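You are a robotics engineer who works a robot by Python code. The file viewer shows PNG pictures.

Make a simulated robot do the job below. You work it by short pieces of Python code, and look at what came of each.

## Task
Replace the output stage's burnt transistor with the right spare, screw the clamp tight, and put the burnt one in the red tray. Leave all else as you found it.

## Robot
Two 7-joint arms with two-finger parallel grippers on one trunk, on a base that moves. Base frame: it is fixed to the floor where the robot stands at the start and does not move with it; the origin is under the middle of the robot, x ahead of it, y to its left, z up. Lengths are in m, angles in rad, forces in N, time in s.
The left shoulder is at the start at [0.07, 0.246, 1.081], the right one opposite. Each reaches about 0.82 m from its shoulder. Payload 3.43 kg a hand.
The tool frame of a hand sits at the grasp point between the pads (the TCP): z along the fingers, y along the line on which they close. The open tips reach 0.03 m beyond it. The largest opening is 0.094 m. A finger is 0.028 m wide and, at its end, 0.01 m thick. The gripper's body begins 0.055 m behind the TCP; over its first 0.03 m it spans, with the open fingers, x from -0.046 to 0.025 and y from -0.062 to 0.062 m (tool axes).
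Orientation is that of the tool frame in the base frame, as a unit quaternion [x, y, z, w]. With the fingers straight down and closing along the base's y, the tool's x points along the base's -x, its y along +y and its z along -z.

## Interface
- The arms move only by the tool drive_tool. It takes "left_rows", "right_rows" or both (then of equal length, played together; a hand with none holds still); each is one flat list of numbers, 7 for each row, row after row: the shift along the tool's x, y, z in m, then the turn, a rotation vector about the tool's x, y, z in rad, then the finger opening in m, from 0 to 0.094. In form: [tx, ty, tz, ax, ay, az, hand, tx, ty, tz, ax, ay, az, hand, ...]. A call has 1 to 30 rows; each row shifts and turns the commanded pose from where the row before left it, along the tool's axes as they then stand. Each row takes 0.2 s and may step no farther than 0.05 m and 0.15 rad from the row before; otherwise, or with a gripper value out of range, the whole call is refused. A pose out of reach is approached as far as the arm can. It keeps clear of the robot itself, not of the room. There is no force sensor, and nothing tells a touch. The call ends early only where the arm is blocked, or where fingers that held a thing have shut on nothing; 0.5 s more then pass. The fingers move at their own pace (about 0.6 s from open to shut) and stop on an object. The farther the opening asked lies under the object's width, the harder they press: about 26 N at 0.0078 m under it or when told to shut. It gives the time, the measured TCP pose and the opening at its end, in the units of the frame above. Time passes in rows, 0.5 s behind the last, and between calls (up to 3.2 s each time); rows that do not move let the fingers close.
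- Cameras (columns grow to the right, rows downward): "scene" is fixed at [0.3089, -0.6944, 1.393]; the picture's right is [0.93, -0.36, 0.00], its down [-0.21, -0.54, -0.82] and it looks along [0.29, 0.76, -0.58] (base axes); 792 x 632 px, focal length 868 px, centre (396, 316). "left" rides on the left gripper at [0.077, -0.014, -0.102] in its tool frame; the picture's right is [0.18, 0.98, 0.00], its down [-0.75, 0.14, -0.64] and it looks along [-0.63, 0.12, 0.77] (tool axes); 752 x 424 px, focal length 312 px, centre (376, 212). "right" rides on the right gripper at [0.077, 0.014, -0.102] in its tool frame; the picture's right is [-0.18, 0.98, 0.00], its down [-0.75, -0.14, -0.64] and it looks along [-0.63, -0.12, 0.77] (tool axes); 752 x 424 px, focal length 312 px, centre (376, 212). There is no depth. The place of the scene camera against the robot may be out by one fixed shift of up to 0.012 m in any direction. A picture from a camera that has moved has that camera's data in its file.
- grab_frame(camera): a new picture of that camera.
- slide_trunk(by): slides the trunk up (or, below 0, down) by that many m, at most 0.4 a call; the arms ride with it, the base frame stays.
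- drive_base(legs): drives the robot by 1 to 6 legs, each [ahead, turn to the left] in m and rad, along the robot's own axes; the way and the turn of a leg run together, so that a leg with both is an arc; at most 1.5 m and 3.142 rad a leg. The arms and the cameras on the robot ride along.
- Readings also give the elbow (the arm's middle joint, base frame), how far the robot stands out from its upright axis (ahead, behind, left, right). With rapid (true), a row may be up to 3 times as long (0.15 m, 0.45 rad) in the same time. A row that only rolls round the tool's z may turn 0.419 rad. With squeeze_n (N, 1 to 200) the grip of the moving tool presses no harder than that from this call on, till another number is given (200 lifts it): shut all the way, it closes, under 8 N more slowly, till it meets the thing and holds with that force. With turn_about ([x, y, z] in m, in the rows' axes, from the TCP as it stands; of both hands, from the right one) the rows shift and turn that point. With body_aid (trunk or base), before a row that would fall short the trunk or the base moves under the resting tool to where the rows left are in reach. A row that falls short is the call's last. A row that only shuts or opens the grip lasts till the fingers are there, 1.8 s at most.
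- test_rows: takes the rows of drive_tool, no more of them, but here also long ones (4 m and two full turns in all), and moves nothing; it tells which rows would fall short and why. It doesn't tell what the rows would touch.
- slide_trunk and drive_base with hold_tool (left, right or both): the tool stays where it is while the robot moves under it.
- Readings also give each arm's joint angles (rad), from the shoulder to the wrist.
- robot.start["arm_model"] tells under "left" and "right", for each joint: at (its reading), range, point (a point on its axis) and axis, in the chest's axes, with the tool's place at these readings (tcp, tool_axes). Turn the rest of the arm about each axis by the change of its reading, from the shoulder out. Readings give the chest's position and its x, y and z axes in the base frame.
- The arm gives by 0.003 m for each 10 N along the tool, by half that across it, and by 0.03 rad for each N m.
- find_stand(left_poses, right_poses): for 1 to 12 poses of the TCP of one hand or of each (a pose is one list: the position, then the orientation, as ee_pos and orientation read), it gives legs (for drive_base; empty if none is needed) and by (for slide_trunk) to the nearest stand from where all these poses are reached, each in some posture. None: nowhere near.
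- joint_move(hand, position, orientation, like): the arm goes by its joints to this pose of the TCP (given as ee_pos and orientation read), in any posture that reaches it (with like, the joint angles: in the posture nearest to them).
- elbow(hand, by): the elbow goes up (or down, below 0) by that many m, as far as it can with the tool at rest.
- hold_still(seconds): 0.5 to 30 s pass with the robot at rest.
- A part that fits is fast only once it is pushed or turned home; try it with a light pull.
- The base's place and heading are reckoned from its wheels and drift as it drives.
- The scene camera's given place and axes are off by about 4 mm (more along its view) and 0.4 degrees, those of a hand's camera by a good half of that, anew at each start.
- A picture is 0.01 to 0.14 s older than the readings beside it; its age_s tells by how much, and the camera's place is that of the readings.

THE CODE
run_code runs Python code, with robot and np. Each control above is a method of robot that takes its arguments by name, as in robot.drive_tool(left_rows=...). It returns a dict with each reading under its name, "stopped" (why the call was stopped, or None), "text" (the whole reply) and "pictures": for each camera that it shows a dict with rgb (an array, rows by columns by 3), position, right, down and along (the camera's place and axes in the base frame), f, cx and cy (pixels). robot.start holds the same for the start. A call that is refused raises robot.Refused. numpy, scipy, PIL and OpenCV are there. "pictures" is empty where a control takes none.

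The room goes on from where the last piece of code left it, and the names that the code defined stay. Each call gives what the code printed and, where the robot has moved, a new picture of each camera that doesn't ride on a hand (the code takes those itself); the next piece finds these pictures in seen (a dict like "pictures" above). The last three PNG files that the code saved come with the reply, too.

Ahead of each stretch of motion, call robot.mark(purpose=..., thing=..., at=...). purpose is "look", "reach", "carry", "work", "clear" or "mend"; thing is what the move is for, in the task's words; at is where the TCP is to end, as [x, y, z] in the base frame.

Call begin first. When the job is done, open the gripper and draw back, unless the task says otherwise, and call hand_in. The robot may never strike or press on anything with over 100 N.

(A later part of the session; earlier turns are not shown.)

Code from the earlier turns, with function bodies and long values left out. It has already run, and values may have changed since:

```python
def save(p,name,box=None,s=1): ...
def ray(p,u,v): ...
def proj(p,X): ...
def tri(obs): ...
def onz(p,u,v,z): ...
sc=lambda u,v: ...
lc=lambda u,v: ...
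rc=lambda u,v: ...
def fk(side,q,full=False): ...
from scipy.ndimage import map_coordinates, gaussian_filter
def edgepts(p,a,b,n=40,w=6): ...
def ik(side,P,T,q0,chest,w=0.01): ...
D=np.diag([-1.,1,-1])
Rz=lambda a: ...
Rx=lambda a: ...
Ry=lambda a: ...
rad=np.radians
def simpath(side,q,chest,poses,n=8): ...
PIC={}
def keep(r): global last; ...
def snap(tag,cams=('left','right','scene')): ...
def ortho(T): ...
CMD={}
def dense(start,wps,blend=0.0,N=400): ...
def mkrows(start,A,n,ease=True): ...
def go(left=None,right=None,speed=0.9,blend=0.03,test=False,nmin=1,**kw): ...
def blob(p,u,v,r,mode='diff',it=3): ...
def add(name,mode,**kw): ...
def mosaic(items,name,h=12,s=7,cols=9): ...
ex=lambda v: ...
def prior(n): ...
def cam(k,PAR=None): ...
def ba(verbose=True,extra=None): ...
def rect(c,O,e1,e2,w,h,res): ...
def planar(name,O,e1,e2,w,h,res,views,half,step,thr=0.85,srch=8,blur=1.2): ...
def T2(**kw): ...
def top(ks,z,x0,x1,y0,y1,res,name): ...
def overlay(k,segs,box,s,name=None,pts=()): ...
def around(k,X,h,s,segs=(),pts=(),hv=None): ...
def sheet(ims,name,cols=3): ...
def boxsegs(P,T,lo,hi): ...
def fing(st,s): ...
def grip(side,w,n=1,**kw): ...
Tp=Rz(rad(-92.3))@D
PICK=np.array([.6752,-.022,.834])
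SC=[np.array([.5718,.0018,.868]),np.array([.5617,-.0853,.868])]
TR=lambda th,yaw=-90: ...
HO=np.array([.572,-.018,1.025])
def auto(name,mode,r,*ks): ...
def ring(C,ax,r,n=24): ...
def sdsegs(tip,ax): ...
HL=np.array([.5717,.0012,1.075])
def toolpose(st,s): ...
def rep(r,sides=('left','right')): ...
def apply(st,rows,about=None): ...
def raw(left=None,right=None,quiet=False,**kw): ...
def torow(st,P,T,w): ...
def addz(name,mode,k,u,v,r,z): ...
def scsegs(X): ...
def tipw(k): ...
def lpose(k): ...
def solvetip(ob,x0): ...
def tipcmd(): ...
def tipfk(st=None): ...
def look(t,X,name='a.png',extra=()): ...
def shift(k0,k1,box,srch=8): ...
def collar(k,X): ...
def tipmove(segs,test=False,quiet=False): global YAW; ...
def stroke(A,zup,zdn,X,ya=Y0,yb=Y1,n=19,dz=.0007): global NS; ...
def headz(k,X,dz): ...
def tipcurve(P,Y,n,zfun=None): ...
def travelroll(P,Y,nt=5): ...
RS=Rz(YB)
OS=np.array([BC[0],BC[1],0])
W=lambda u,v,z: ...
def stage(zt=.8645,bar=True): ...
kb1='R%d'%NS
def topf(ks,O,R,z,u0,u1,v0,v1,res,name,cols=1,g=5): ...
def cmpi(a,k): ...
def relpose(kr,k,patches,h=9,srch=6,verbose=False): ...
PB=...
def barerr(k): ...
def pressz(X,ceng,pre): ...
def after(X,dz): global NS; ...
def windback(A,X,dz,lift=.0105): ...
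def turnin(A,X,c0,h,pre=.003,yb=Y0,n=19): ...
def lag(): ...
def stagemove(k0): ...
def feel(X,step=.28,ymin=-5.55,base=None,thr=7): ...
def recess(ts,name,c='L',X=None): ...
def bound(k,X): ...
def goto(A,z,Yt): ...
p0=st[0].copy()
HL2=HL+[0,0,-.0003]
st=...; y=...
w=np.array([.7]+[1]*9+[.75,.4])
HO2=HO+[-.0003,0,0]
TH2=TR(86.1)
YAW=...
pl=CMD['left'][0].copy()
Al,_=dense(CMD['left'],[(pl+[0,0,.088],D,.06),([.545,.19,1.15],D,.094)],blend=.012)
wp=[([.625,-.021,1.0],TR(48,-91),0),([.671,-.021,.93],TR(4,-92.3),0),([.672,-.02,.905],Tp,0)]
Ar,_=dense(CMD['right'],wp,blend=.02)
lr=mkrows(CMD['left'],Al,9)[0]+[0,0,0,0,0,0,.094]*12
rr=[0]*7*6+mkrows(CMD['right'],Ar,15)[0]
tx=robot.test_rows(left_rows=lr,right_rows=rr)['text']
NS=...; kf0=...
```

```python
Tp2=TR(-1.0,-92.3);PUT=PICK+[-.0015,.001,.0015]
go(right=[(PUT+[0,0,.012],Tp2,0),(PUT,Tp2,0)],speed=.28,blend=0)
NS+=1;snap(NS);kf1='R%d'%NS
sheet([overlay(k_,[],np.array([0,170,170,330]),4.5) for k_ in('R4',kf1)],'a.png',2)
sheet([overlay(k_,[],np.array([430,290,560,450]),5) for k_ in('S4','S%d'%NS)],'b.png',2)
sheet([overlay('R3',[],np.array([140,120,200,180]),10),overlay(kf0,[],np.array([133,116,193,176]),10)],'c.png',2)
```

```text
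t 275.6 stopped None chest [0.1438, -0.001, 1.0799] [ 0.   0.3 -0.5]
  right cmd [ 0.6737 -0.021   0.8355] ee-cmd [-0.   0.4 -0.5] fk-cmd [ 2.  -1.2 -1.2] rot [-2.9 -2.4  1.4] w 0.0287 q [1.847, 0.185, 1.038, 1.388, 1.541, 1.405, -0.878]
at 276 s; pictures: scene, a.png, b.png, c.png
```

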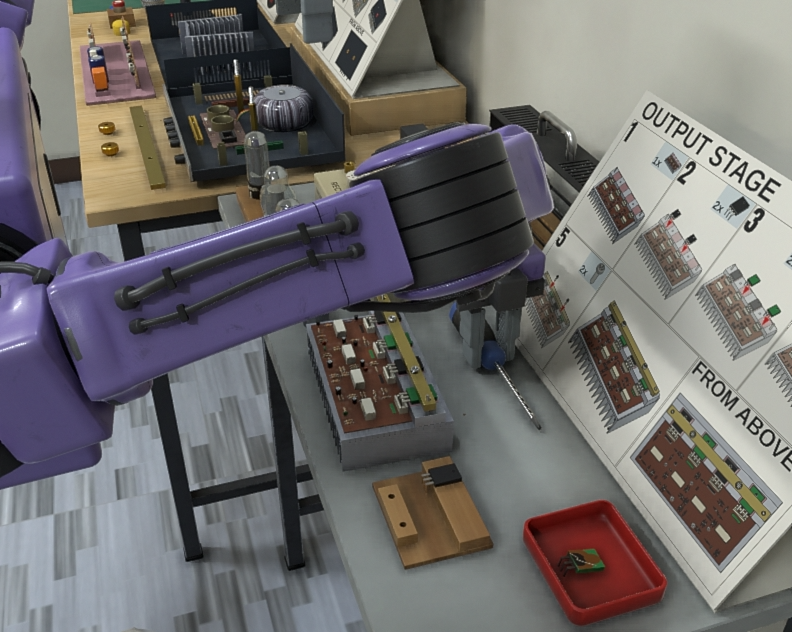

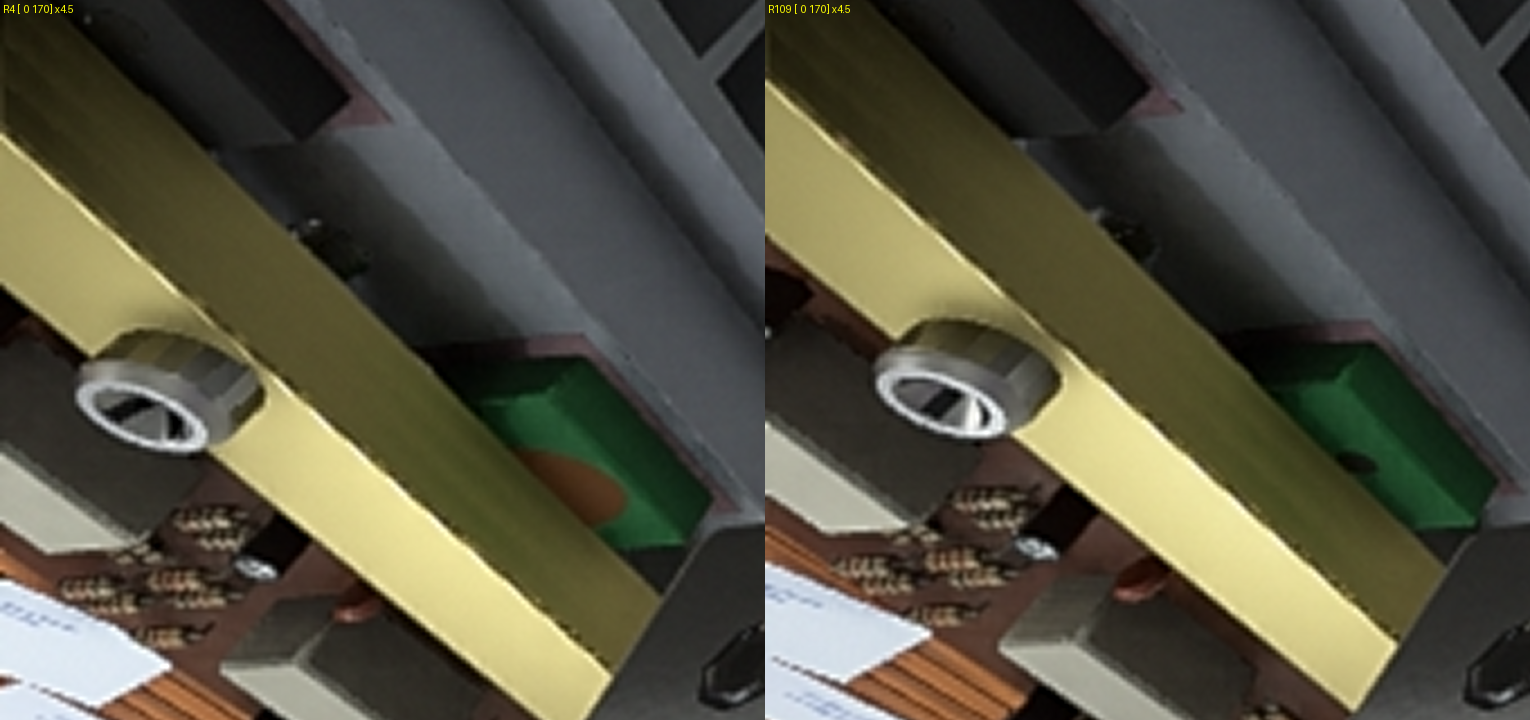

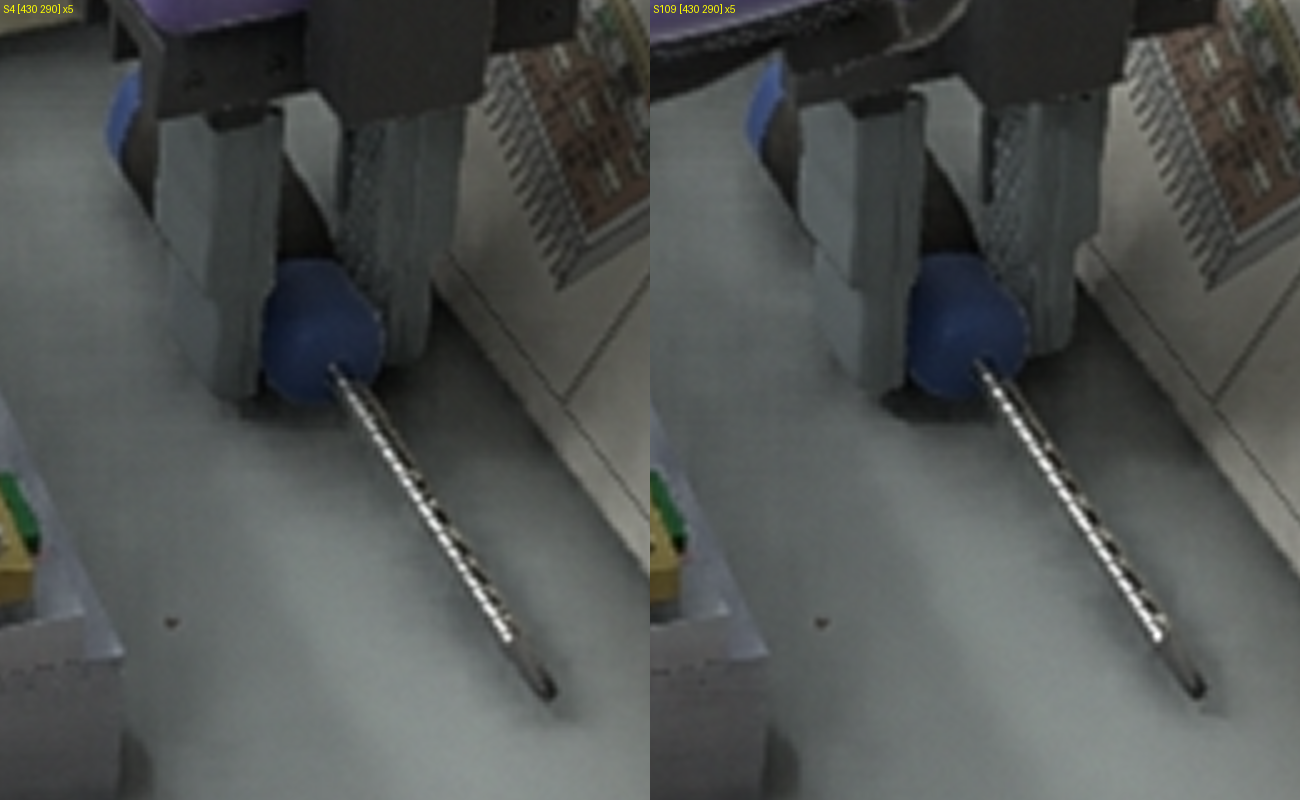

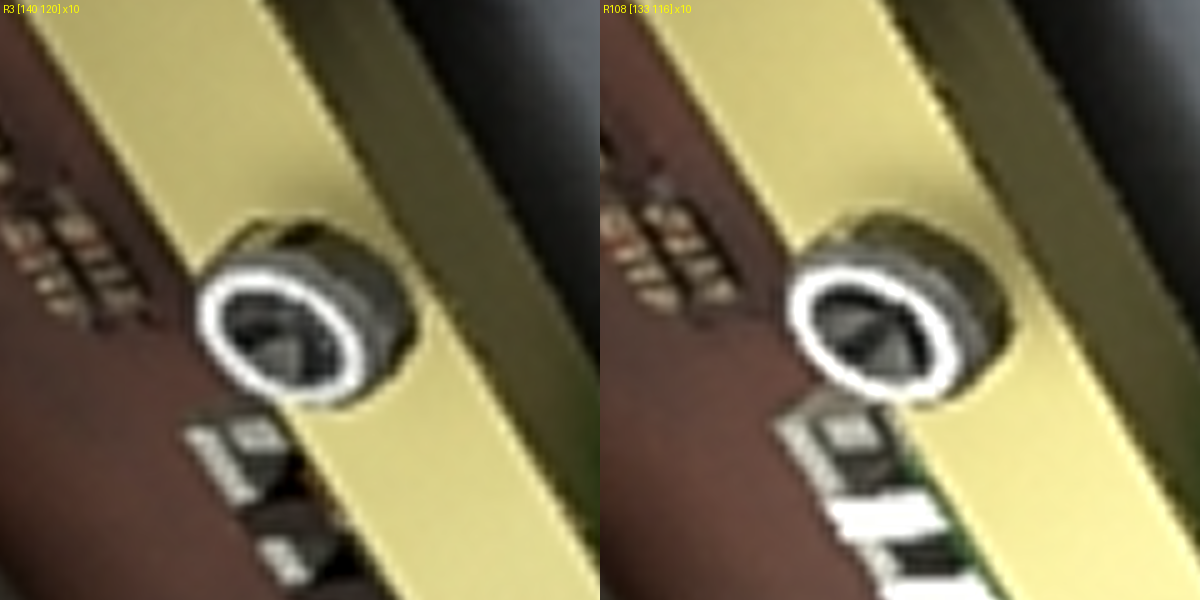

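```python
def ringc(k,X):
    c=cam(k);res=.00005;im=rect(c,[X[0]-.008,X[1]-.008,X[2]],[1,0,0],[0,1,0],.016,.016,res)[...,2].astype(float)
    t=np.linspace(0,2*np.pi,90,endpoint=False)
    def f(p,r=.00335/res):
        g=lambda r:map_coordinates(im,[p[1]+r*np.sin(t),p[0]+r*np.cos(t)],order=1).mean()
        return -(2*g(r)-g(r-14)-g(r+14))
    from scipy.optimize import minimize
    b=min(((f((i,j)),i,j) for i in range(100,220,5) for j in range(100,220,5)));p=minimize(f,b[1:],method='Nelder-Mead').x
    return np.array([X[0]-.008+(p[0]+.5)*res,X[1]-.008+(p[1]+.5)*res,X[2]])
X0=np.array([.5714,.0029,.8686]);c34=cam(kb1)
res3=[onz(c34,u,v,z) for u,v,z in PB[:11]]
pads=[W(.0143,v,.8526) for v in(.0785,.0555,.032,.009)]
out=[]
for kr,k in(('R3',kf0),('R4',kf1)):
    pt=[tuple(proj(cam(kr),X))+(X[2],) for X in res3+pads];pt=[p for p in pt if 10<p[0] and 10<p[1]<400]
    relpose(kr,k,pt,h=7,srch=8)
    a,b=ringc(kr,X0),ringc(k,X0);d=X0-cam(k)['position'];s=d[:2]/-d[2]
    print(kr,k,((b-a)*1e3).round(2),'per mm up',s.round(2),'dz mm',round(float((b-a)[:2]@s/(s@s)*1e3),2))
```

```text
R108 15 corr [-0.8  0.4  1.8  0.4 -3.1  4.5] res 0.06
R3 R108 [-0.22 -0.07  0.  ] per mm up [-0.87 -0.36] dz mm 0.25
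R109 7 corr [-1.7  0.5  0.3 -1.8  1.3  5.9] res 0.32
R4 R109 [0.3  0.27 0.  ] per mm up [-1.84 -0.78] dz mm -0.19
at 276 s; pictures: none, as the robot has not moved
```

```python
topf(['R3',kf0,'R4',kf1],OS,RS,.8686,-.014,.034,.028,.098,.0001,'a.png',2)
```

```text
at 276 s; pictures: a.png
```

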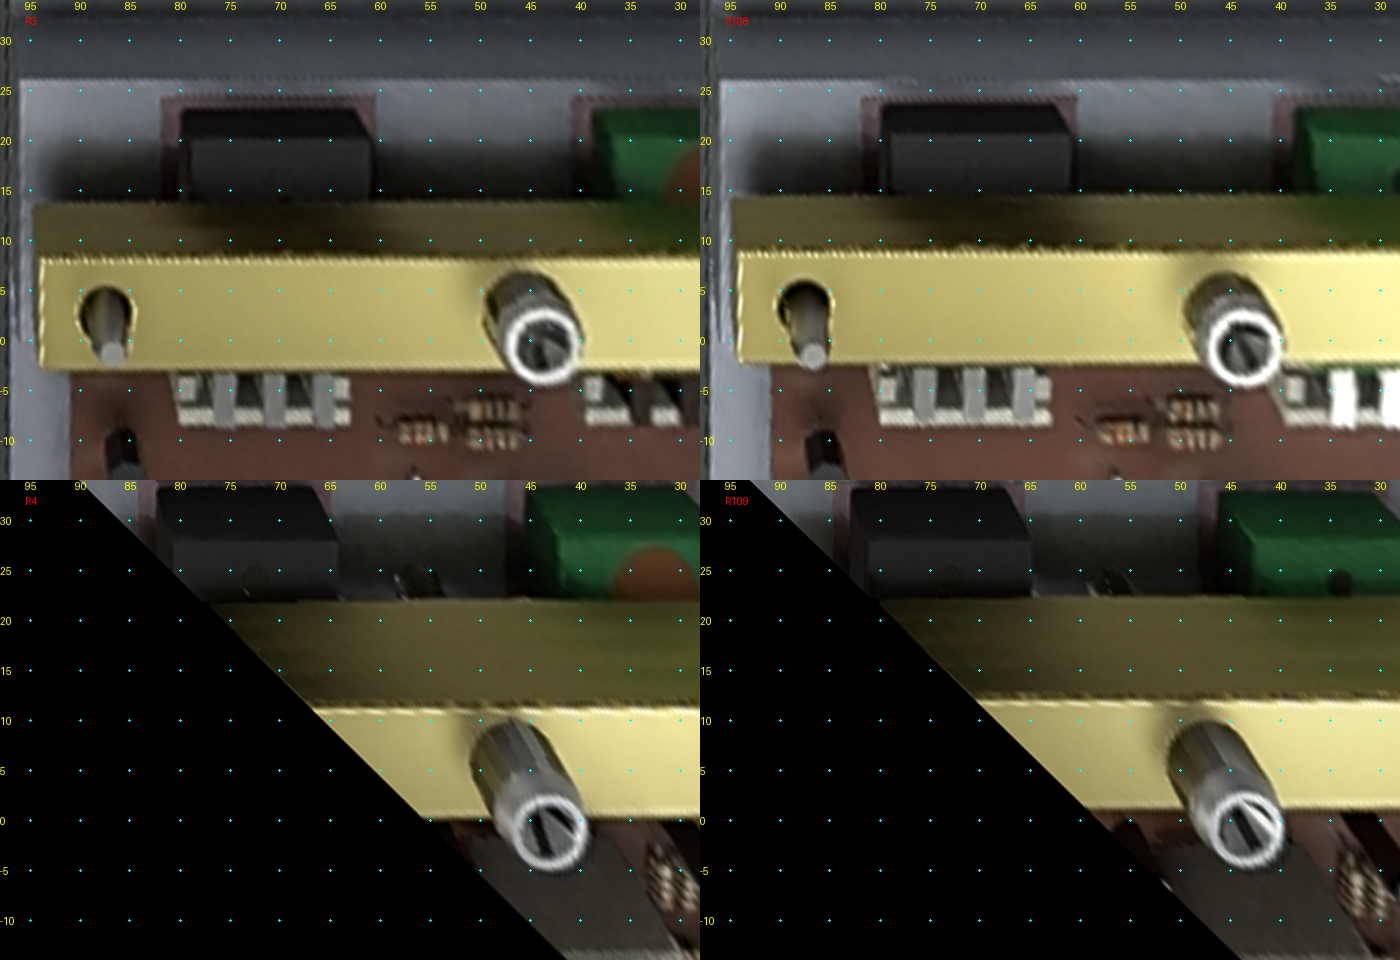

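```python
END=np.array([.55,-.19,1.07])
raw(right=[torow(CMD['right'],PUT+[0,0,-.0012],Tp2,0)],quiet=True)
robot.mark(purpose='clear',thing='screwdriver',at=END.tolist())
grip('right',.05)
wp=[(PUT+[-.002,0,.075],Tp,.052),(END,Rz(rad(-20))@D,.094)]
if go(right=wp,test=True)['text'].startswith('every'):go(right=wp,speed=.8,blend=.02)
NS+=1;Lf,Rf,Sf=snap(NS)
save(Rf,'a.png',s=2);save(Lf,'b.png',s=2)
sheet([overlay(k_,[],np.array([290,260,690,630]),2) for k_ in('S0','S%d'%NS)],'c.png',2)
```

```text
t 276.5 stopped None chest [0.1438, -0.0009, 1.0799] [-0.1  0.3 -0.5]
  right cmd [ 0.6737 -0.021   0.8343] ee-cmd [0.3 0.4 0. ] fk-cmd [ 1.3 -0.6 -1.7] rot [-3.3  0.6  1.6] w 0.0497 q [1.843, 0.183, 1.038, 1.386, 1.541, 1.405, -0.878]
13 every row is in reach
t 279.9 stopped None chest [0.1438, -0.0008, 1.0799] [-0.2  0.2 -0.5]
  right cmd [ 0.55 -0.19  1.07] ee-cmd [1. 0. 0.] fk-cmd [ 2.2  0.6 -0.7] rot [-4.9 -2.5 -3.2] w 0.0916 q [2.531, 0.869, 1.042, 2.007, 1.571, 1.92, -2.435]
at 280 s; pictures: scene, a.png, b.png, c.png
```

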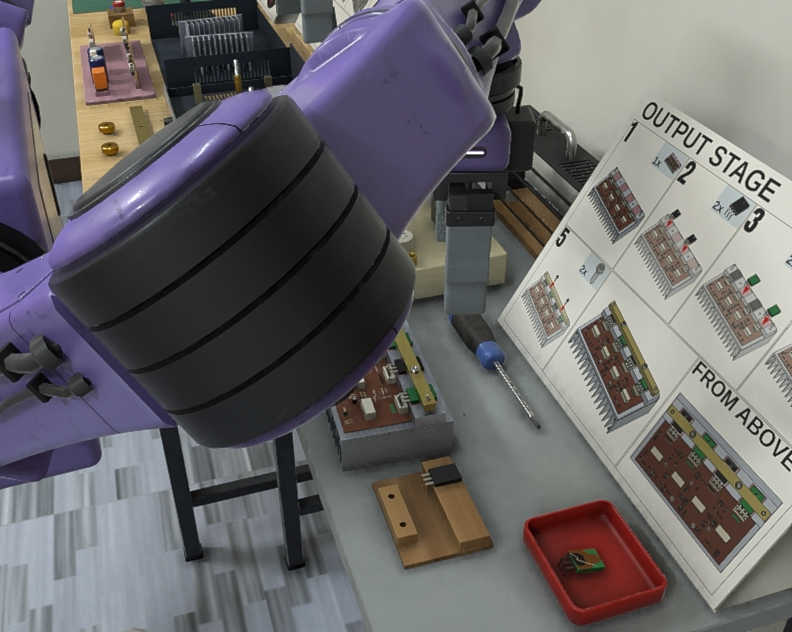

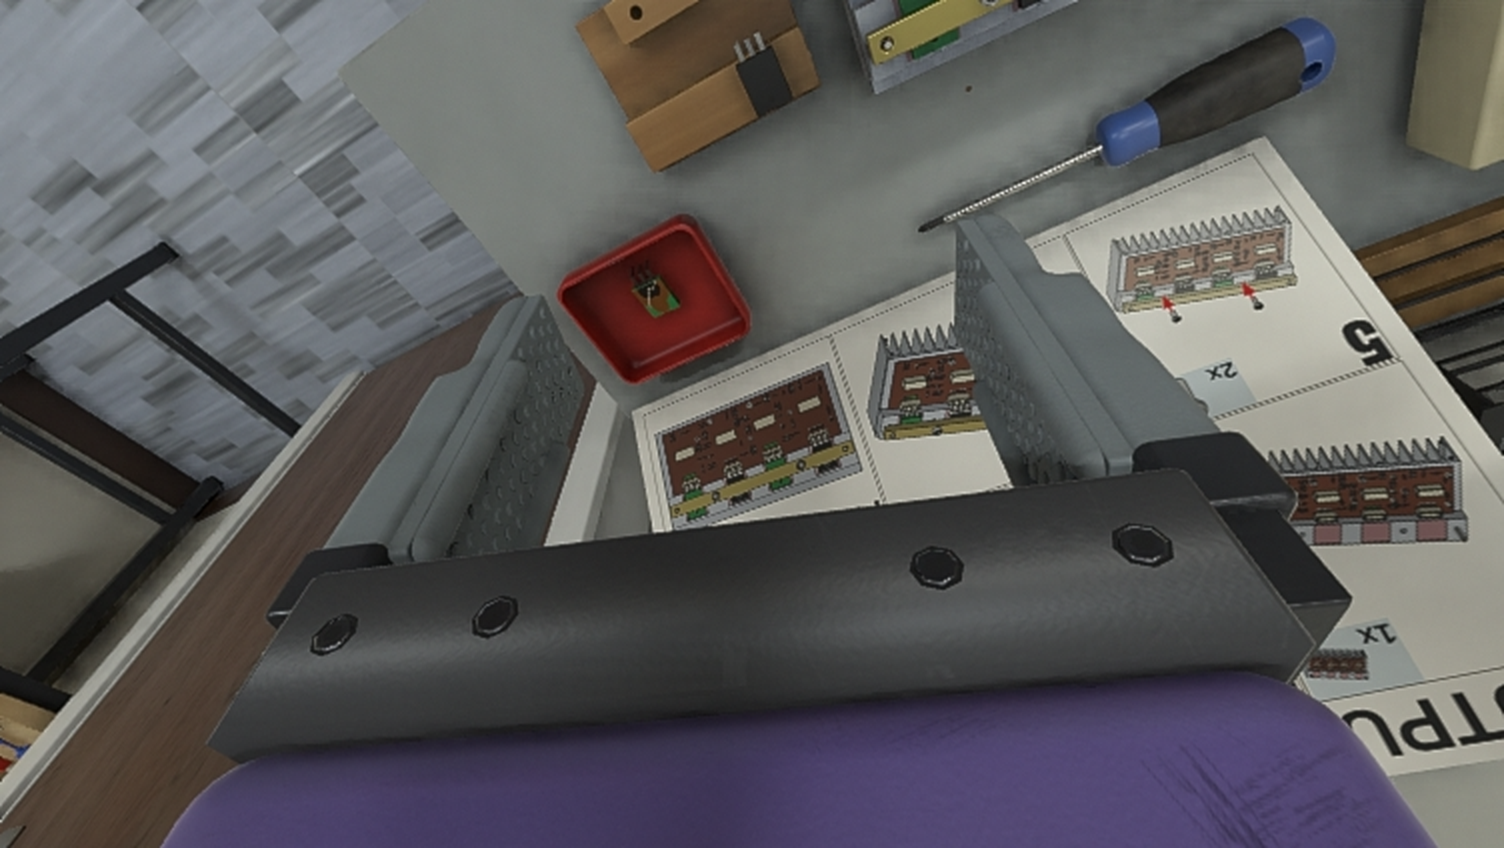

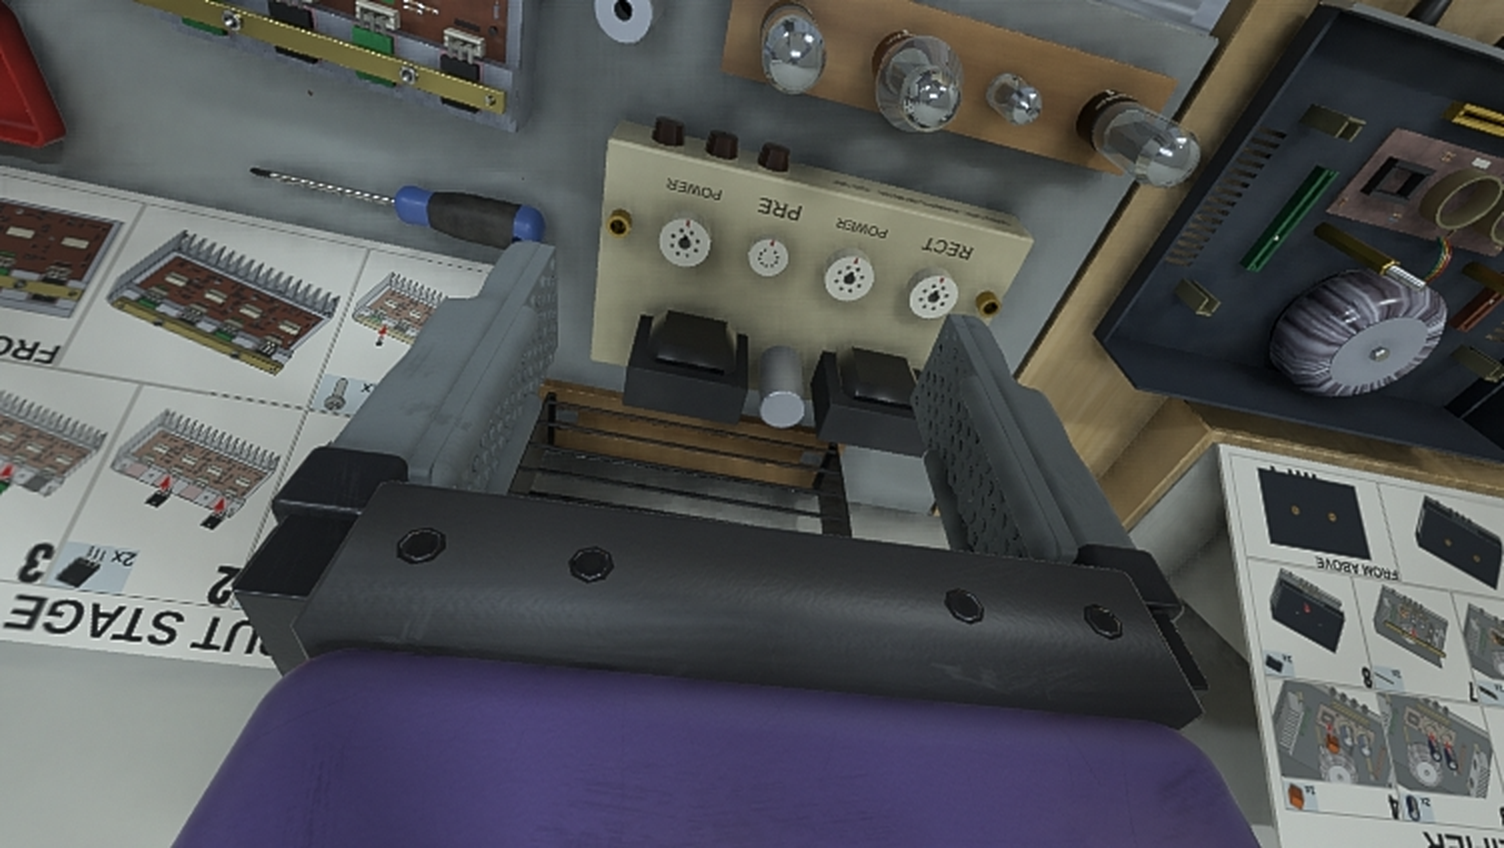

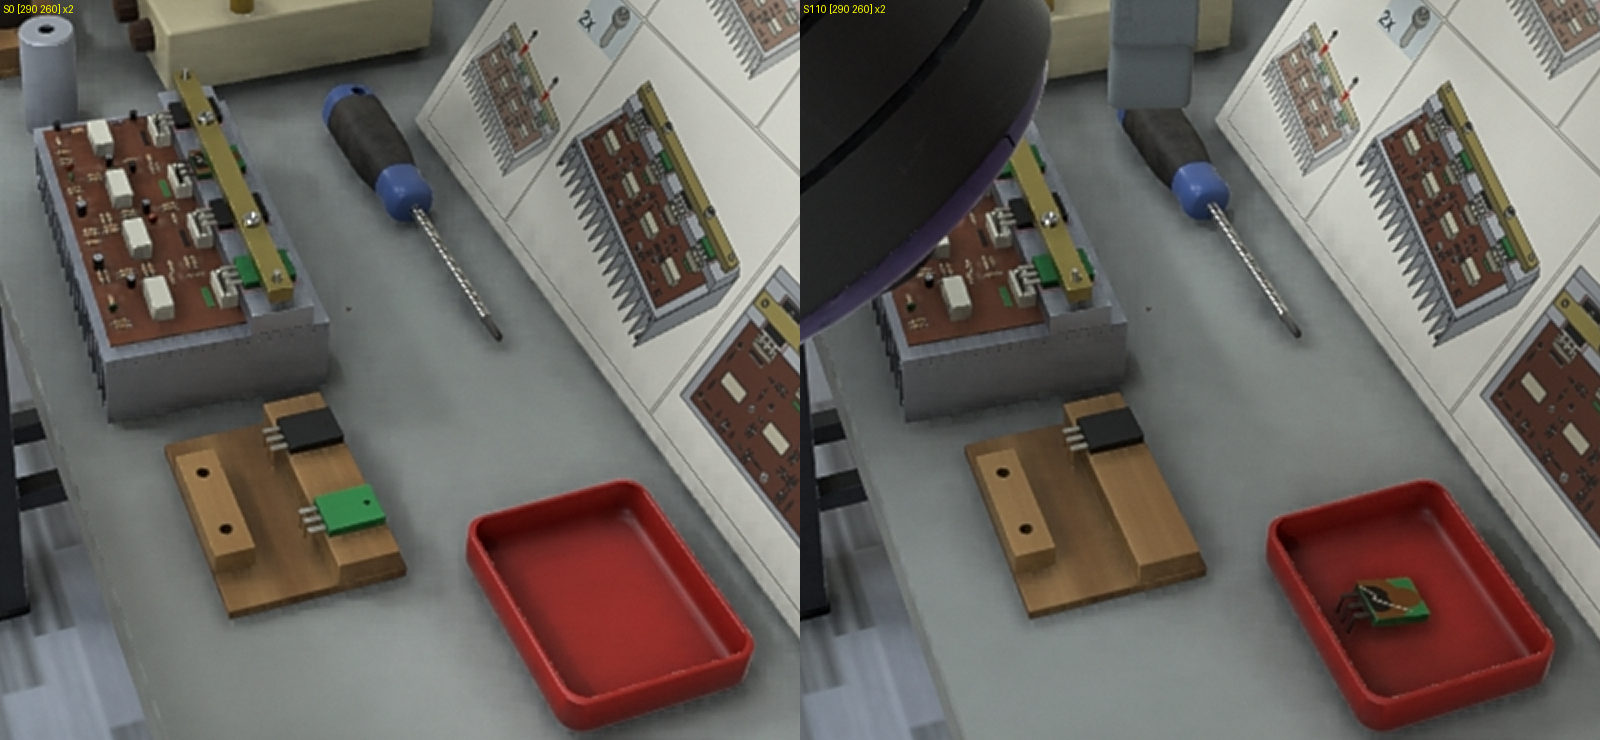

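Request:
hand_in()

```text
Handed in.
```

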